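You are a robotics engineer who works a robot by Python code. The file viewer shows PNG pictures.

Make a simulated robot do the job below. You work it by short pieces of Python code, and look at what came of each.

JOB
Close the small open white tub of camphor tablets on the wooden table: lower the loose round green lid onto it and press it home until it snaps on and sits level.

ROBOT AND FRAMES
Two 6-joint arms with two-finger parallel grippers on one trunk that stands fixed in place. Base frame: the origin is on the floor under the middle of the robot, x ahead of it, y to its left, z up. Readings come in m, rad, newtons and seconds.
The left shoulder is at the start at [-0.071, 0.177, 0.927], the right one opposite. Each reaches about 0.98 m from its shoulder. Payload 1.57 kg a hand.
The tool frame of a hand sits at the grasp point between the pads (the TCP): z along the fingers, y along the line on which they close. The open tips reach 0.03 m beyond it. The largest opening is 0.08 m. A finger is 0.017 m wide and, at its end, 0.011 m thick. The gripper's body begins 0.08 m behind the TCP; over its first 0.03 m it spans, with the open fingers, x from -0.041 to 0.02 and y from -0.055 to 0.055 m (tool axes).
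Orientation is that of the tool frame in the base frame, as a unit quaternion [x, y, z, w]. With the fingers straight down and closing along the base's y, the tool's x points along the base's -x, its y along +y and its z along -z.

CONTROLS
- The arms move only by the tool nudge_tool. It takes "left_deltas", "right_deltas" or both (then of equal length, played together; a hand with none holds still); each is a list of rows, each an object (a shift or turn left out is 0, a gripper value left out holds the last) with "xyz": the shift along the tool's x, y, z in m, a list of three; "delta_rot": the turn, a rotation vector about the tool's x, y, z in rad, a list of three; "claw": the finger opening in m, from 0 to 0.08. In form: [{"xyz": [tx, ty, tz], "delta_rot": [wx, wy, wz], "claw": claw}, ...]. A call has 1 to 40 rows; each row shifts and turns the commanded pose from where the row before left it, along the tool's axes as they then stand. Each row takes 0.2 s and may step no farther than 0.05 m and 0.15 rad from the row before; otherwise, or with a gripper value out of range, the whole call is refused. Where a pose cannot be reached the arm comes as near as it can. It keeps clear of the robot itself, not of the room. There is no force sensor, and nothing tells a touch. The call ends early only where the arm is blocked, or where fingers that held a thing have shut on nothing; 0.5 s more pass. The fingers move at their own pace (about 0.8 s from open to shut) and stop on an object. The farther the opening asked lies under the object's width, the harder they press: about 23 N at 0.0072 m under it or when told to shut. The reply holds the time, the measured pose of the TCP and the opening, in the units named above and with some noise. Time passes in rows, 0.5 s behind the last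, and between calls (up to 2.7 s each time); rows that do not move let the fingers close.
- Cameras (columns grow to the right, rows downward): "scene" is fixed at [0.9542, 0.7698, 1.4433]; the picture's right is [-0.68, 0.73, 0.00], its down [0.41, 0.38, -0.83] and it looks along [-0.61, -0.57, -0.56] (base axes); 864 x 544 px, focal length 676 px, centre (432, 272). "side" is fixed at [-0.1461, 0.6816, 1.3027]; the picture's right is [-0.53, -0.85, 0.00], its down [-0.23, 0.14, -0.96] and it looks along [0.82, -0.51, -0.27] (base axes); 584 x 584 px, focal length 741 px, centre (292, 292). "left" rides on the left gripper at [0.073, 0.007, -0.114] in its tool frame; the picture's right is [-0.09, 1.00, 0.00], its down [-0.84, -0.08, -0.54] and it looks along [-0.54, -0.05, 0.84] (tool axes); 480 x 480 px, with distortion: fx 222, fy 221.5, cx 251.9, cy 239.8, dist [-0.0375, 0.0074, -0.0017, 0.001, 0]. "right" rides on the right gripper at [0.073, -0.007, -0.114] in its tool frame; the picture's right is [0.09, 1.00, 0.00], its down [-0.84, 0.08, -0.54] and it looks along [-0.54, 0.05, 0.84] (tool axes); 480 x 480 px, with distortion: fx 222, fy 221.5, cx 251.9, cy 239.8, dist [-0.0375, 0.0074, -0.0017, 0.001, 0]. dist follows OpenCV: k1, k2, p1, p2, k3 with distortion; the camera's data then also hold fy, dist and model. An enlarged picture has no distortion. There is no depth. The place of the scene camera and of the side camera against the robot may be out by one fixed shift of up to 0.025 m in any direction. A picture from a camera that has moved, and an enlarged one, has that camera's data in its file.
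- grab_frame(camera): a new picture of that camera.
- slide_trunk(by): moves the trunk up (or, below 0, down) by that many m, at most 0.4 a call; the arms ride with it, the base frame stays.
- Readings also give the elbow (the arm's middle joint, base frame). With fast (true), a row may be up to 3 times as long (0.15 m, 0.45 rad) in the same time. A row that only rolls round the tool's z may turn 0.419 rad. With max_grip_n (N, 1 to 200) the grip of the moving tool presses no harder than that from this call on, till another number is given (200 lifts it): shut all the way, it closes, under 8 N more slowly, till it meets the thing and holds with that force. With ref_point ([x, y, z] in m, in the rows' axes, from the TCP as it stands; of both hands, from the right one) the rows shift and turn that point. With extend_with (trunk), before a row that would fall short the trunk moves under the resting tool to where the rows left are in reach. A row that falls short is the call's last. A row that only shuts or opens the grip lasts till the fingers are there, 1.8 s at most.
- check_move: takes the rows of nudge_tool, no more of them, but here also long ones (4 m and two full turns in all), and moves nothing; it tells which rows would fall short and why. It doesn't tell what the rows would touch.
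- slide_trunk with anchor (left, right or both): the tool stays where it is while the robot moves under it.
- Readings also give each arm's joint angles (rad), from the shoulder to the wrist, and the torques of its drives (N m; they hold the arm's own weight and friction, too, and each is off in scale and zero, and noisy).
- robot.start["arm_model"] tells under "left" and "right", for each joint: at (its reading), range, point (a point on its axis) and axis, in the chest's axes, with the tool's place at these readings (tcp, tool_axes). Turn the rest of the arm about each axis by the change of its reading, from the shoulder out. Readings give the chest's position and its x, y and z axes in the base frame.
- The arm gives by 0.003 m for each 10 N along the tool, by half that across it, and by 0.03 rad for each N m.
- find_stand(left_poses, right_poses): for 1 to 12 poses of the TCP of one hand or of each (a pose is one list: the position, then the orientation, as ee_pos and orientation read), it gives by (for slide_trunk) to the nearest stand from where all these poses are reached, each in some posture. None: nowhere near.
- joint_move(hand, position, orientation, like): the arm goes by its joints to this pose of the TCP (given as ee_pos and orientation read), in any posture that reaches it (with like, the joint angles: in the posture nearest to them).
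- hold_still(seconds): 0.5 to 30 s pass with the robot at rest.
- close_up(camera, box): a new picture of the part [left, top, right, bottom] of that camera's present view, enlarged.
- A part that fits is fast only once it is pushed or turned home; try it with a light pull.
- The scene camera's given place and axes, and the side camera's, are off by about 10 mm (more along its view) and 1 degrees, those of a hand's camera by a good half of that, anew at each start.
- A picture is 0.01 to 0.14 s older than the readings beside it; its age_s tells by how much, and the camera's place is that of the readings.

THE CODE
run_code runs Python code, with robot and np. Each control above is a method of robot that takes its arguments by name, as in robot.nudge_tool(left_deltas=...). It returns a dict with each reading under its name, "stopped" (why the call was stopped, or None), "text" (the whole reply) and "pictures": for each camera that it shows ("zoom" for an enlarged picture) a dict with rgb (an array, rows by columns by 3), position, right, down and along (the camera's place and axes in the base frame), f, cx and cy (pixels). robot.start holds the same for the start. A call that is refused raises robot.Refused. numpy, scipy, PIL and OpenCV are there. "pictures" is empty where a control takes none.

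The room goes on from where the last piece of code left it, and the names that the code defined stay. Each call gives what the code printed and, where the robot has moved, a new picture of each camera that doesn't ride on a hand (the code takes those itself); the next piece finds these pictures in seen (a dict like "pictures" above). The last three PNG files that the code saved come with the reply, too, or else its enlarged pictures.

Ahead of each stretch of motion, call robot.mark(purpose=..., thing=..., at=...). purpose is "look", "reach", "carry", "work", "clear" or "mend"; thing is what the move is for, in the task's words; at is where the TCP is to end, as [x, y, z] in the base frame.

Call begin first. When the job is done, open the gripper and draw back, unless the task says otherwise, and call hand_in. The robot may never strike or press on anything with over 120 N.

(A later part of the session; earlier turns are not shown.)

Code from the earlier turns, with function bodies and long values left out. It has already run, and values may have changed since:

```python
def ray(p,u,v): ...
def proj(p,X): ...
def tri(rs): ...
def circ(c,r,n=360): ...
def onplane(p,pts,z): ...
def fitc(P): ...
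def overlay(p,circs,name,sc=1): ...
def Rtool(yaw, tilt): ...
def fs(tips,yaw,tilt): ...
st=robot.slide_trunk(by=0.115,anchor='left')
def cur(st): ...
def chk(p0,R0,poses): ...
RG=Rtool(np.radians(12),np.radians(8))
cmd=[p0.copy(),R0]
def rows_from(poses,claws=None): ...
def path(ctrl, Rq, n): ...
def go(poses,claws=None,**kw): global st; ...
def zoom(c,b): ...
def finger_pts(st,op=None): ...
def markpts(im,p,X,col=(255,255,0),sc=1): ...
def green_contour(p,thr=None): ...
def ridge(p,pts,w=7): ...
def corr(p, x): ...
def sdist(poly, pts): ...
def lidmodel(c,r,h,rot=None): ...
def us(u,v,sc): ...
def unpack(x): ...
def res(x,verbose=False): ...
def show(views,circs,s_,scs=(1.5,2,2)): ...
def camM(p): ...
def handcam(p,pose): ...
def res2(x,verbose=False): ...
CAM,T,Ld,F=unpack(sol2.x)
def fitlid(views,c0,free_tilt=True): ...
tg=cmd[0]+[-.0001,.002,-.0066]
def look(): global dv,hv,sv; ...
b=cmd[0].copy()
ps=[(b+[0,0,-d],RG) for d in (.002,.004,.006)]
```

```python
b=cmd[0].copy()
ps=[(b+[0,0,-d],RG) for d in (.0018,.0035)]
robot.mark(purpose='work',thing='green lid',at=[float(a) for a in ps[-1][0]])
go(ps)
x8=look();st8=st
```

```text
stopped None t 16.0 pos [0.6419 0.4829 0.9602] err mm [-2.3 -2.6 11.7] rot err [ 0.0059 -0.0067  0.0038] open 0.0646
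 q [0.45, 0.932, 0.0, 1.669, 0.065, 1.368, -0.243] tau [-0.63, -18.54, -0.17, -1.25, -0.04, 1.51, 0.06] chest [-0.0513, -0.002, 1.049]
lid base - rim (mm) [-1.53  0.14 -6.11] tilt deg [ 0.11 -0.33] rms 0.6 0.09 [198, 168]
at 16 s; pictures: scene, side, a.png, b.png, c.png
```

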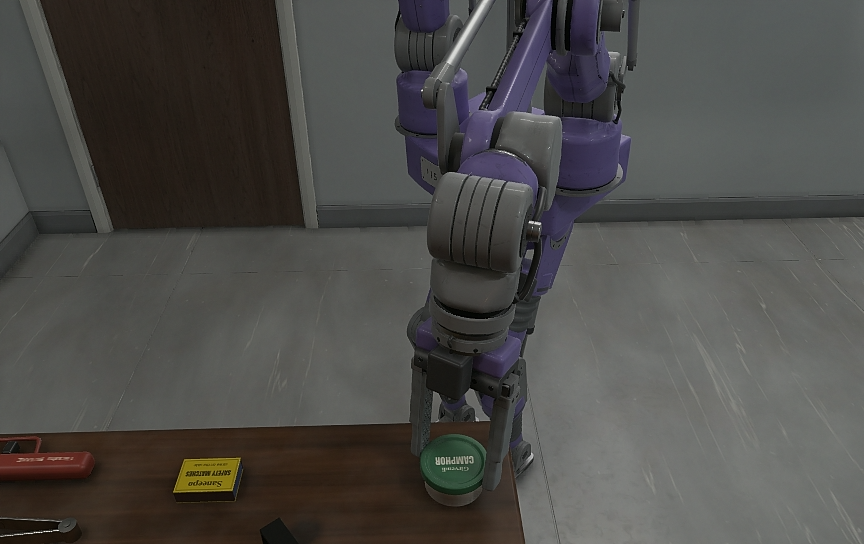

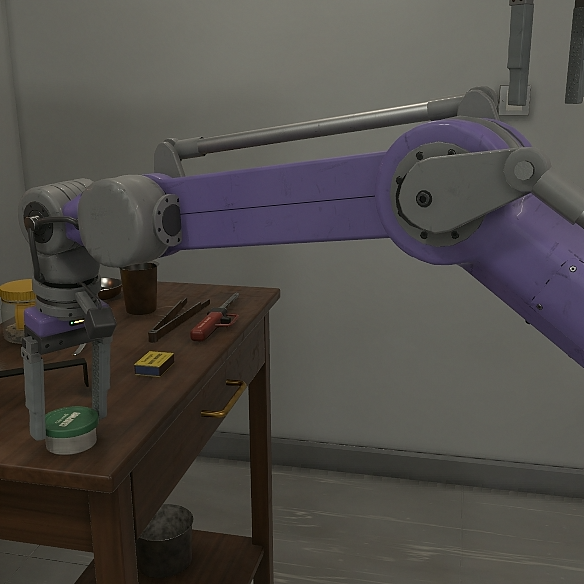

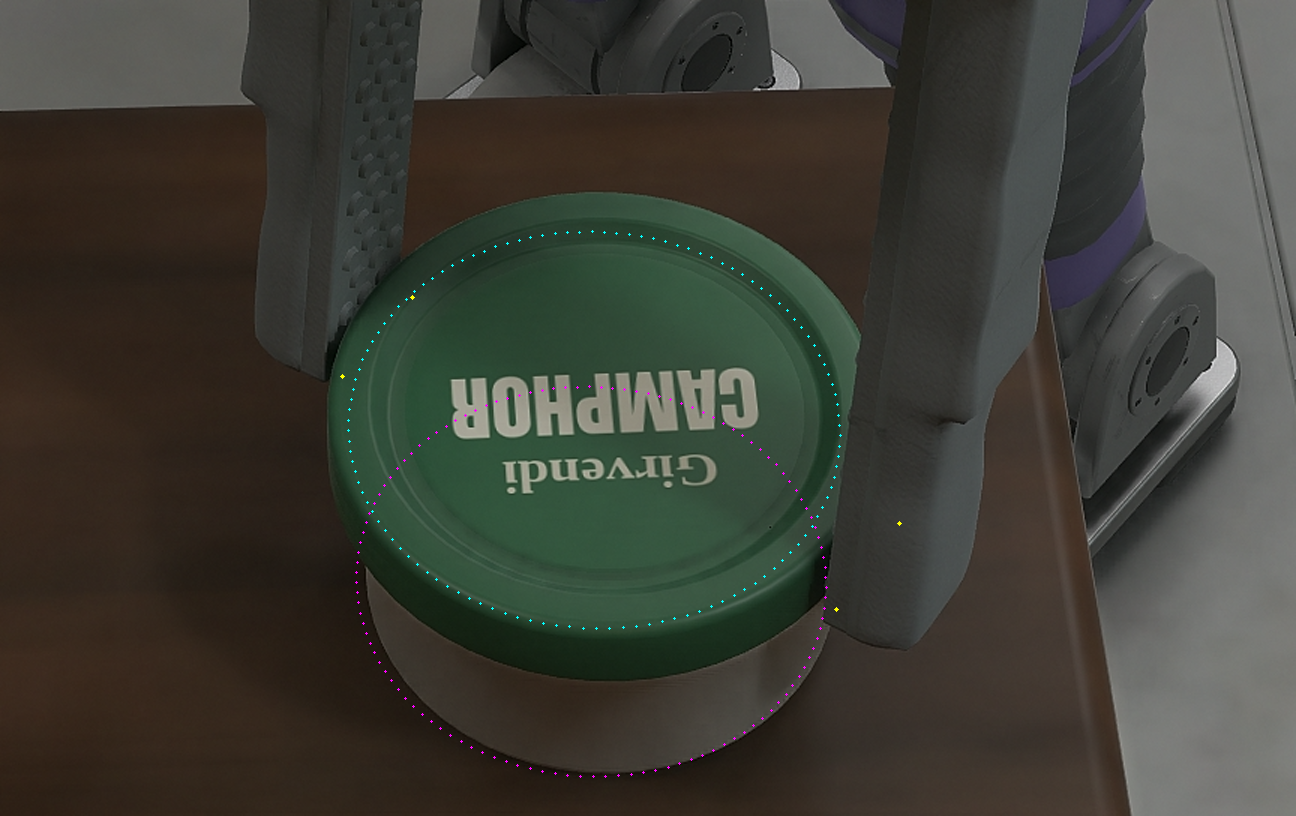

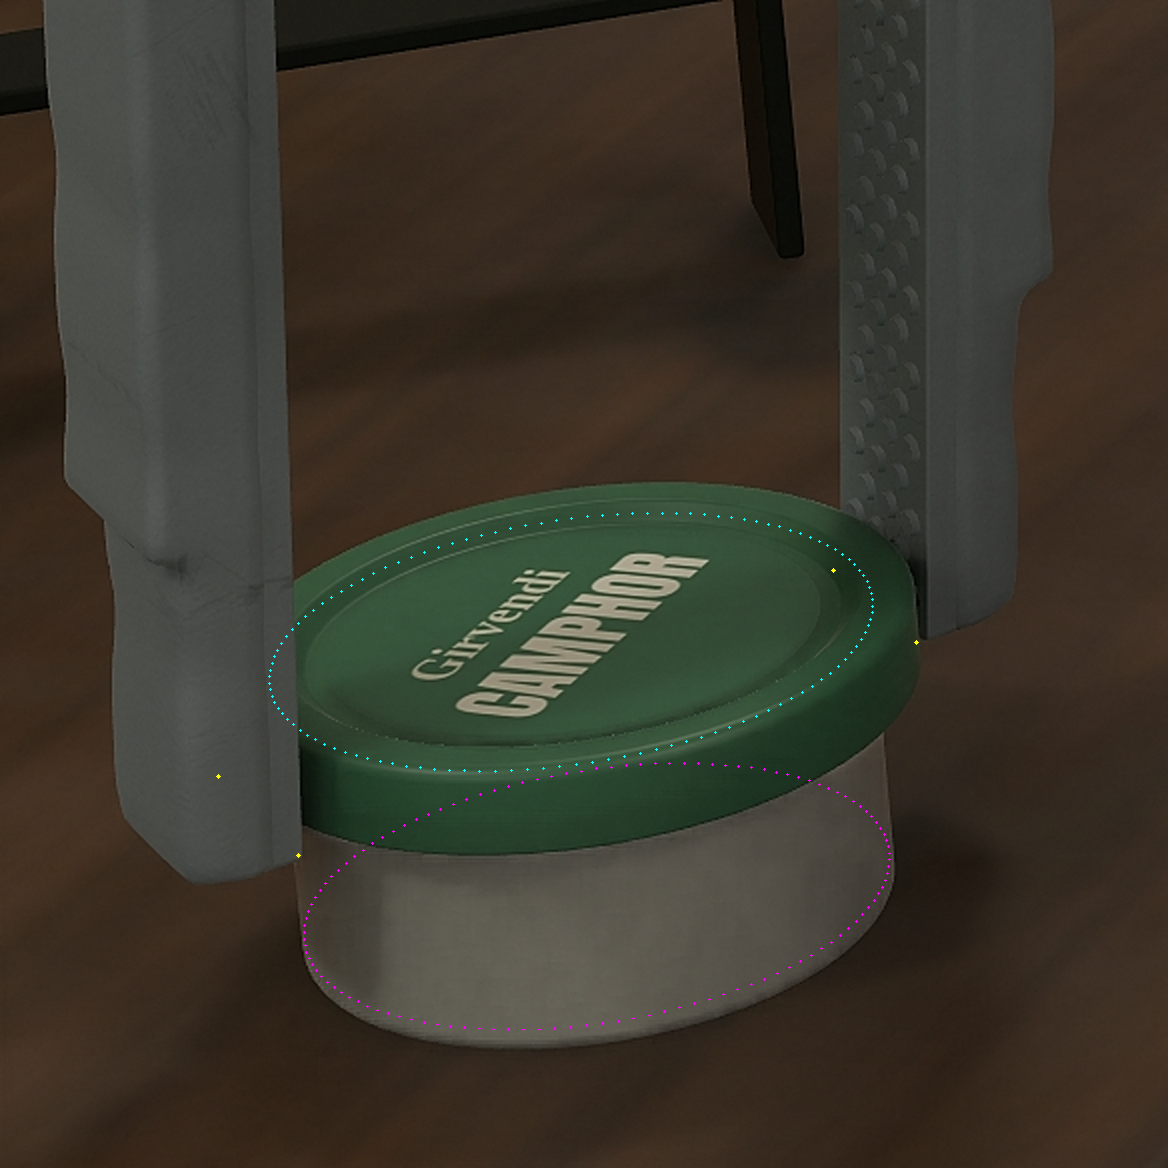

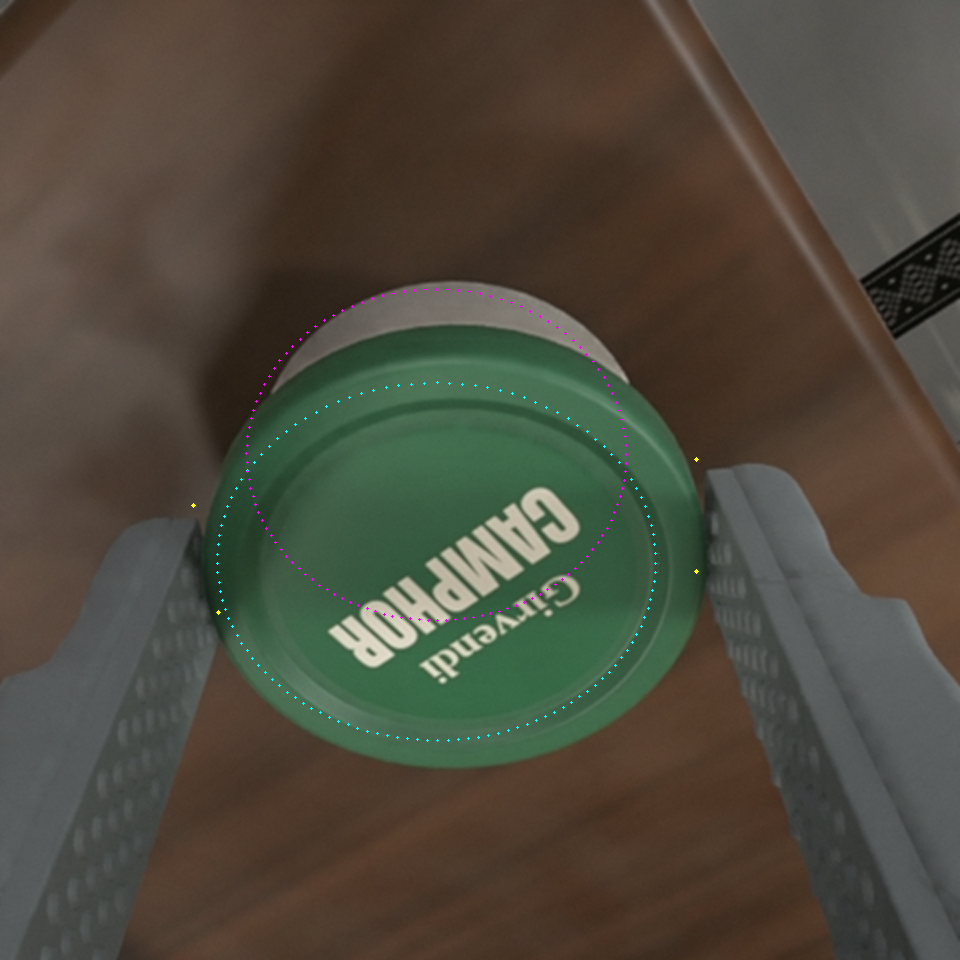

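```python
b=cmd[0].copy()
ps=[(b+[0,0,d],RG) for d in (.004,.009,.012,.0145,.0165)]
robot.mark(purpose='work',thing='green lid',at=[float(a) for a in ps[-1][0]])
go(ps)
x9=look();st9=st
```

```text
stopped None t 17.4 pos [0.6443 0.4831 0.966 ] err mm [ 0.1 -2.4  1. ] rot err [-0.0008  0.0007  0.0014] open 0.0646
 q [0.45, 0.937, 0.0, 1.639, 0.065, 1.374, -0.244] tau [0.98, -26.52, 0.05, -9.24, 0.0, -0.14, 0.01] chest [-0.0492, -0.0007, 1.0492]
lid base - rim (mm) [ 0.71  1.04 -0.33] tilt deg [-0.22  0.14] rms 0.55 0.06 [200, 168]
at 17 s; pictures: scene, side, a.png, b.png, c.png
```

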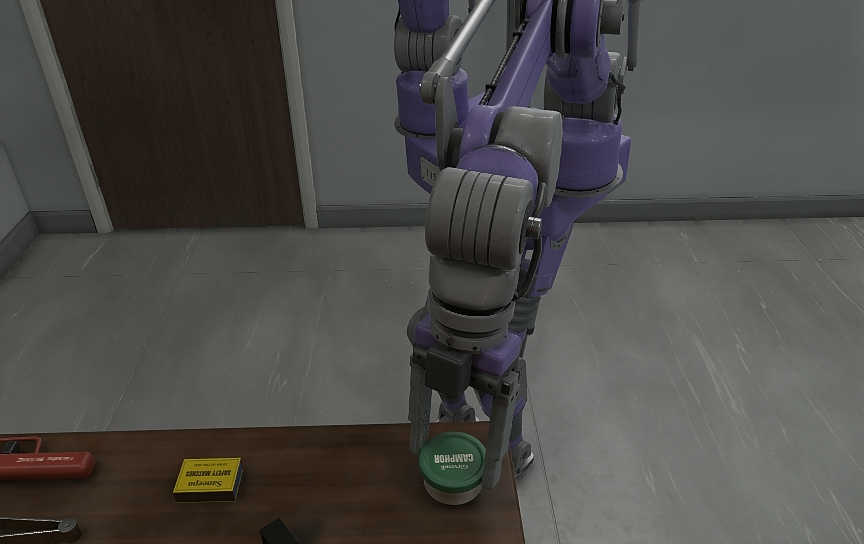

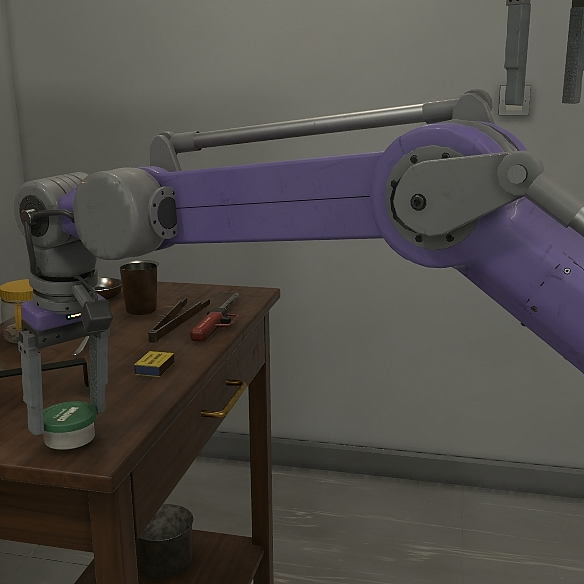

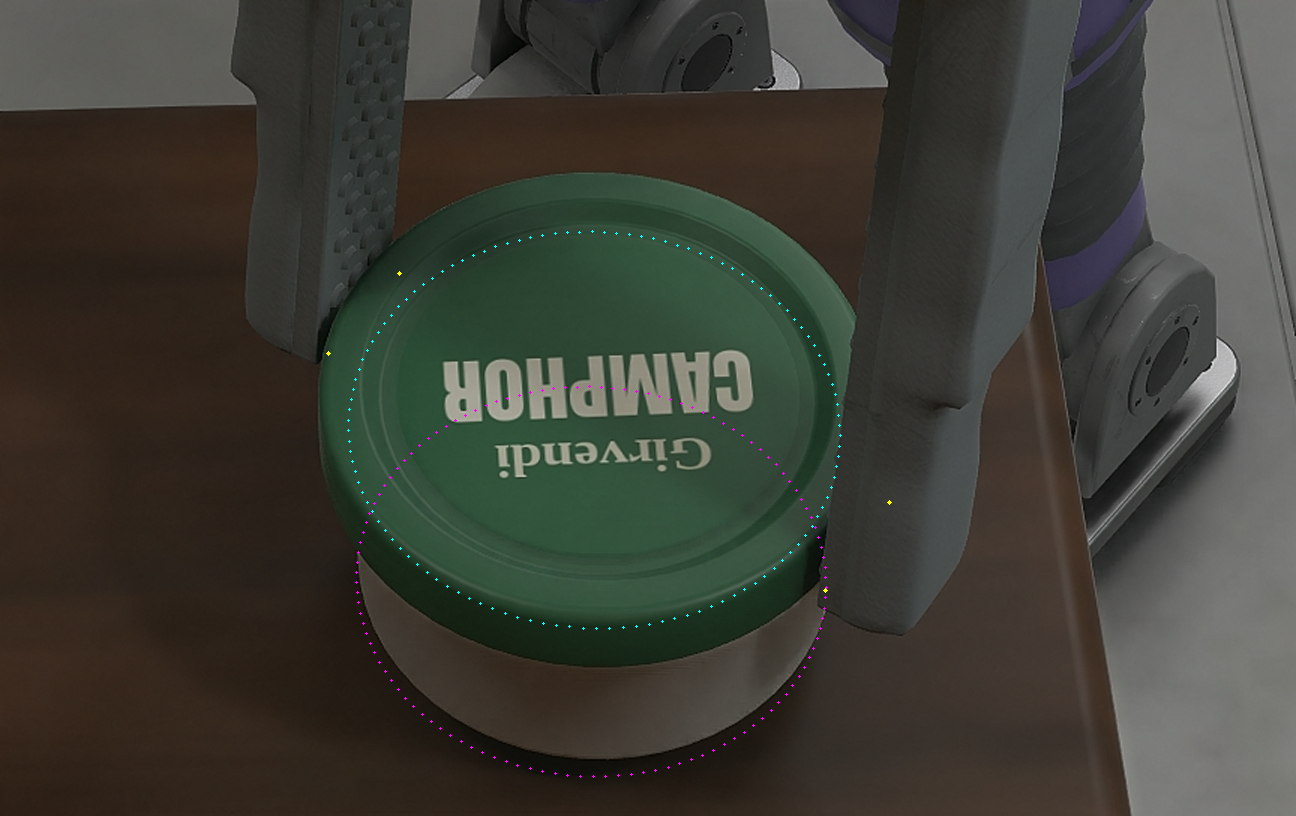

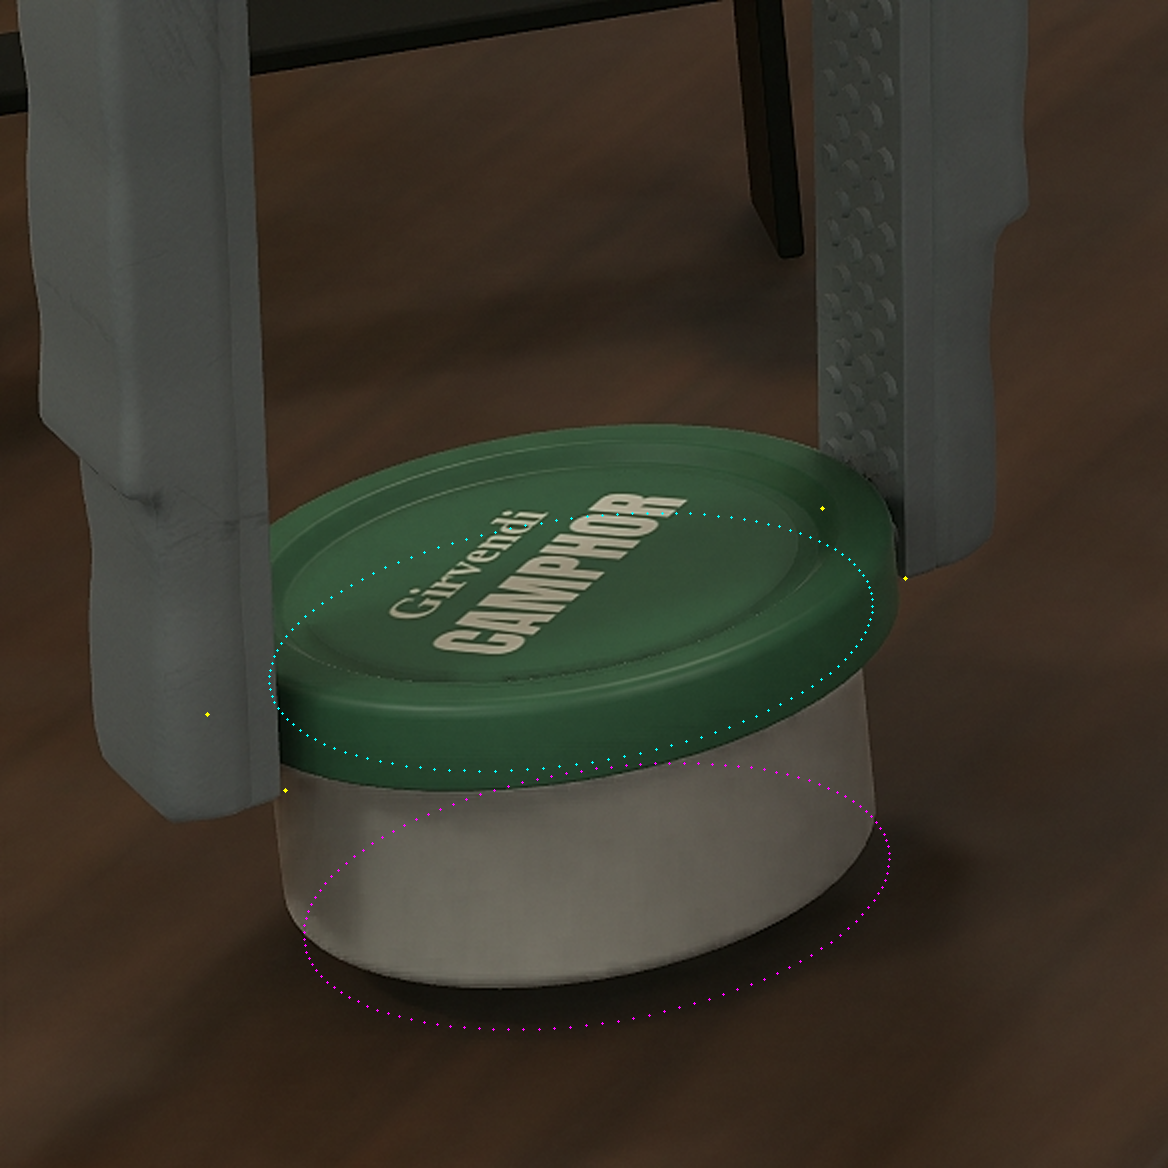

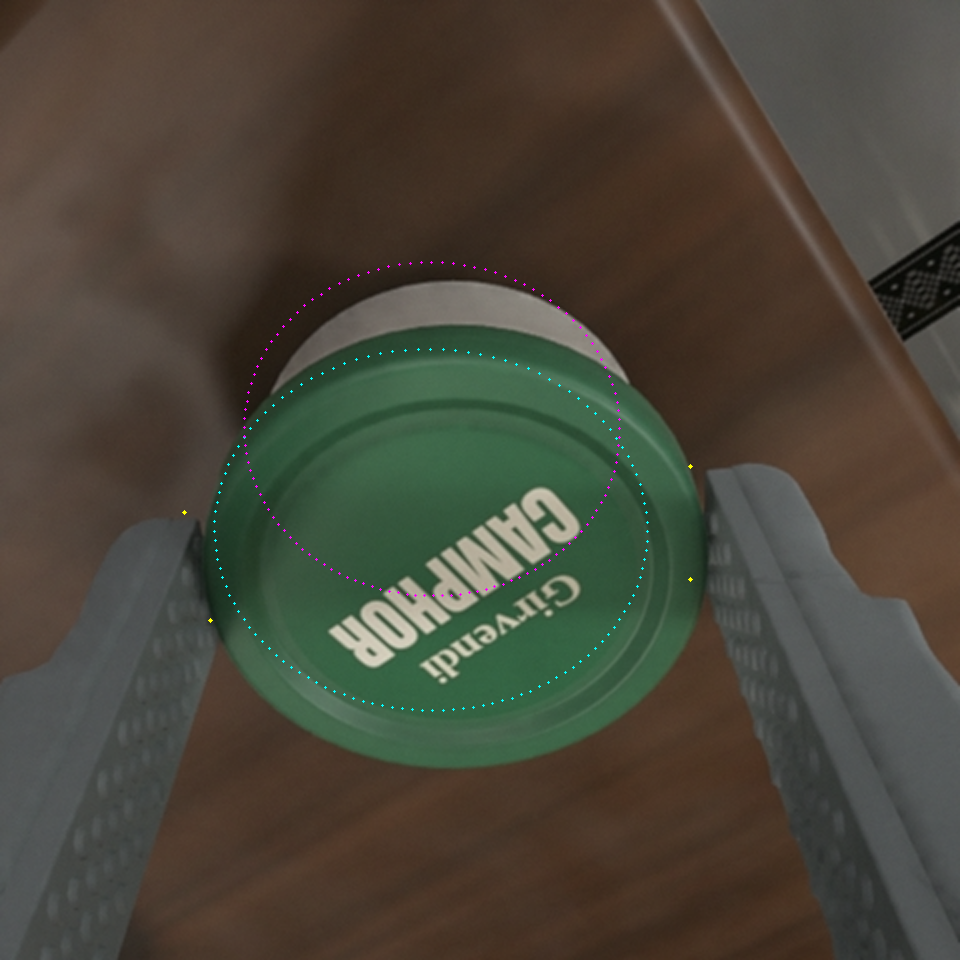

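```python
b=cmd[0].copy()
ps=[(b+[0,0,-d],RG) for d in (.003,.005,.0062)]
robot.mark(purpose='carry',thing='closed tub of camphor tablets',at=[float(a) for a in ps[-1][0]])
go(ps)
b=cmd[0].copy();end=b+[-.08,-.025,.13]
robot.mark(purpose='clear',thing='green lid',at=[float(a) for a in end])
ps=[(b,RG)]+path([b+[0,0,.08],end],RG,8)
go(ps,claws=[.08]+[None]*8)
xf=look()
```

```text
stopped None t 18.1 pos [0.6442 0.4834 0.9613] err mm [ 0.  -2.1  2.5] rot err [-0.0005 -0.0013  0.0014] open 0.0646
 q [0.45, 0.935, 0.0, 1.658, 0.063, 1.372, -0.243] tau [0.6, -25.95, 0.14, -8.13, -0.05, 0.08, 0.05] chest [-0.0493, -0.0009, 1.0493]
stopped None t 20.6 pos [0.5647 0.4565 1.0892] err mm [ 0.5 -4.   0.4] rot err [-0.0005 -0.0013  0.0014] open 0.0796
 q [0.473, 0.565, 0.0, 1.543, 0.068, 1.374, -0.265] tau [0.39, -21.96, 0.06, -9.29, 0.0, 0.02, -0.01] chest [-0.0492, -0.0006, 1.0492]
lid base - rim (mm) [-0.01  0.54 -5.42] tilt deg [-0.01 -0.21] rms 0.62 0.22 [249, 198]
at 21 s; pictures: scene, side, a.png, b.png, c.png
```

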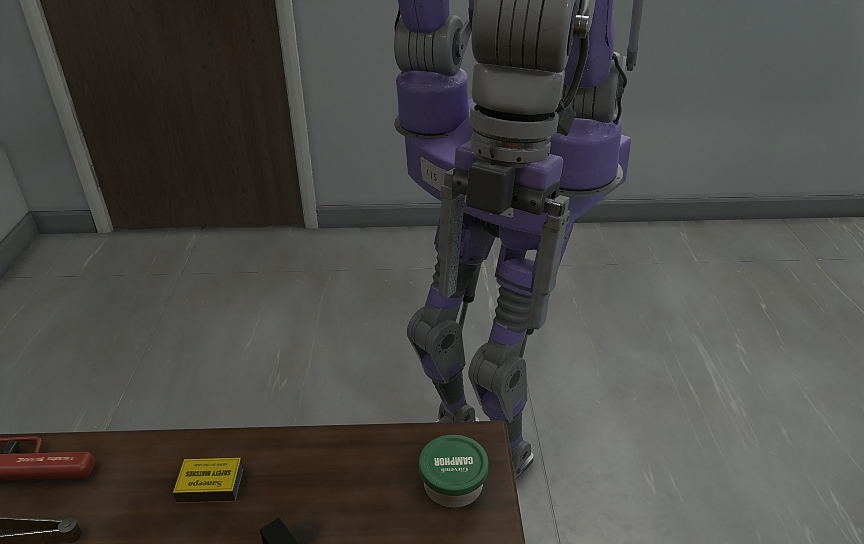

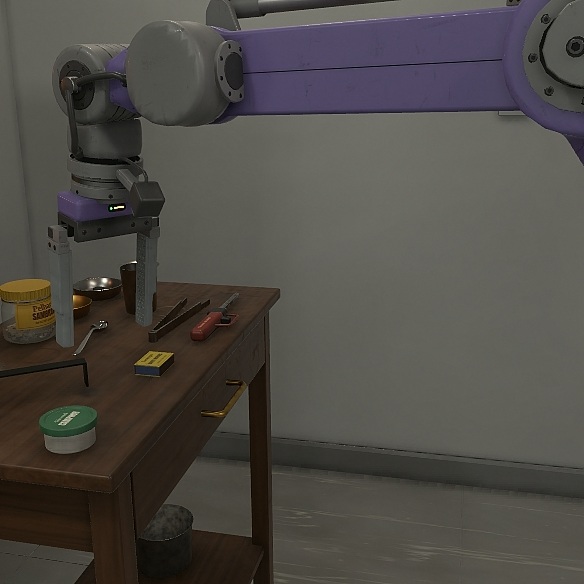

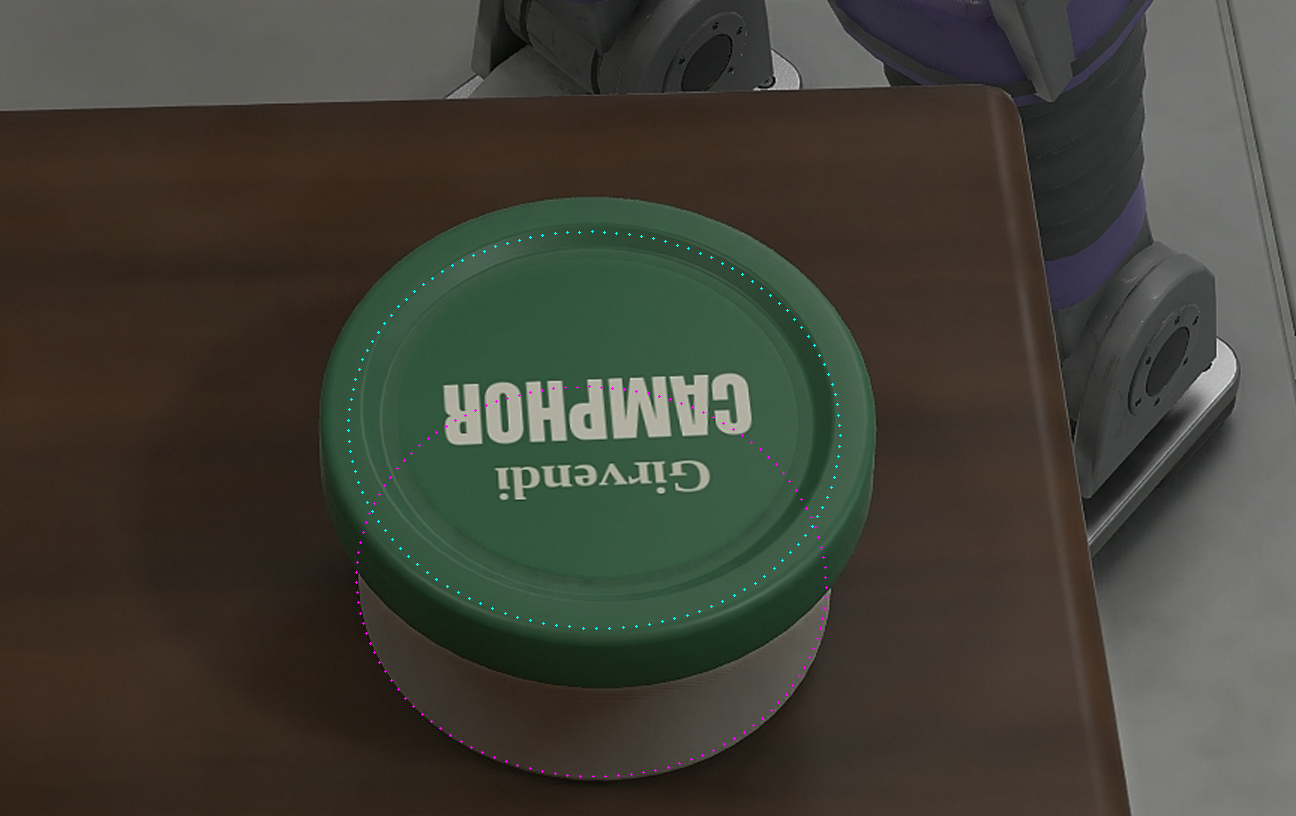

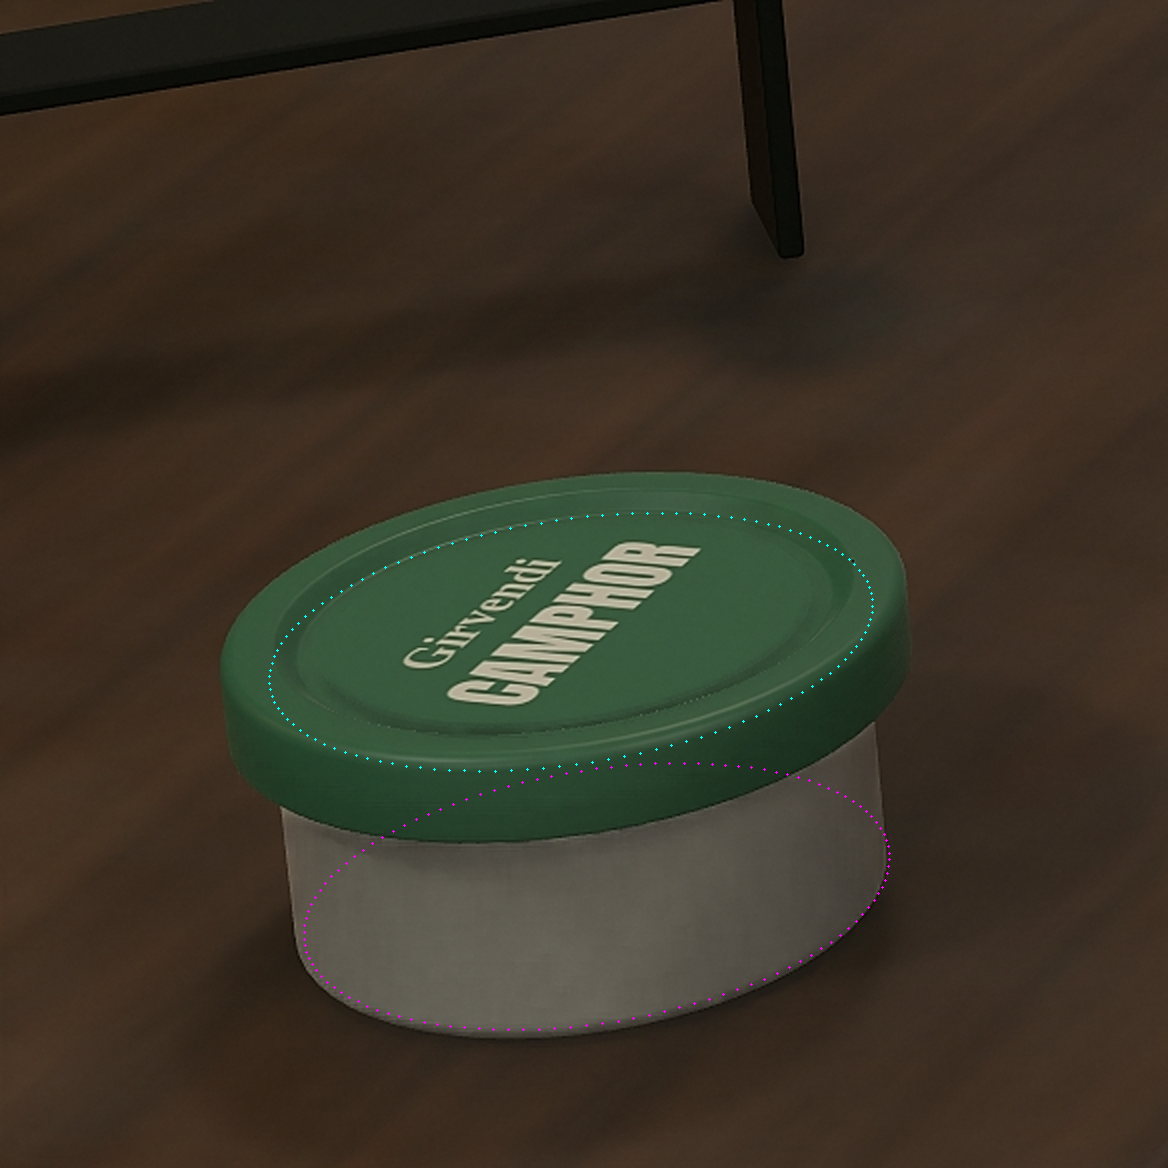

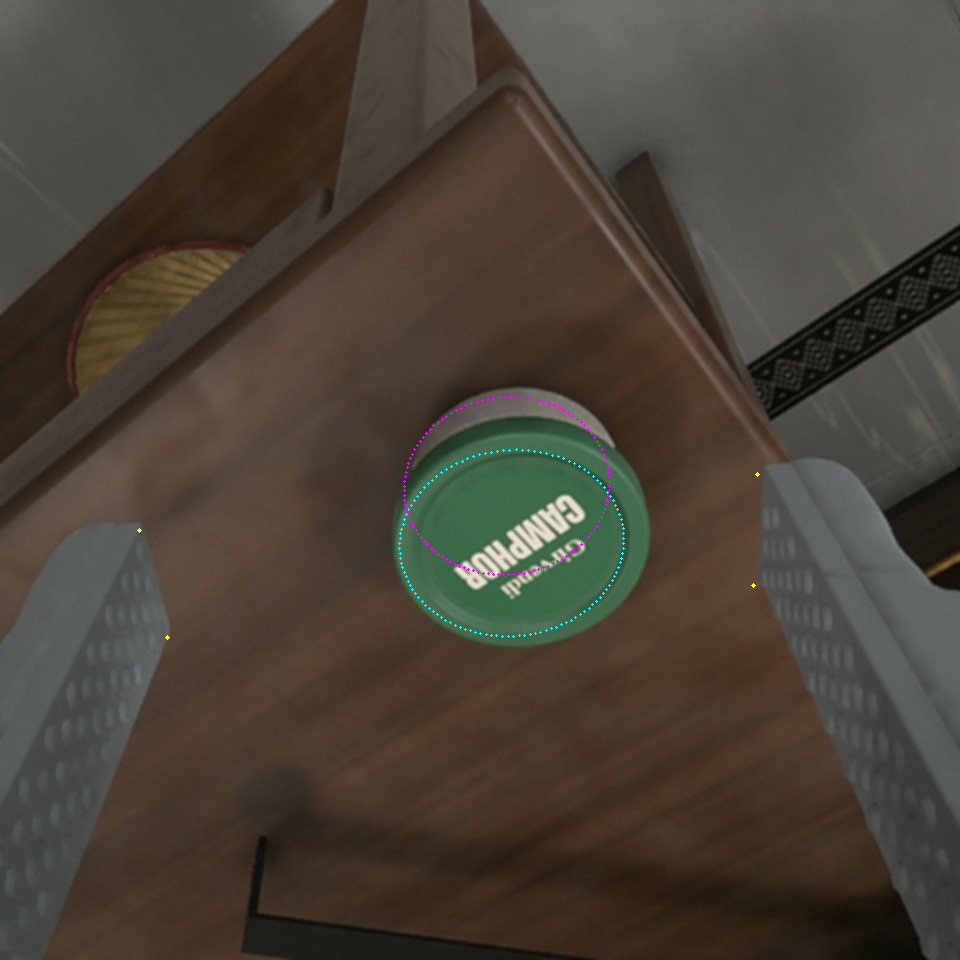

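Request:
hand_in()

```text
Handed in.
```

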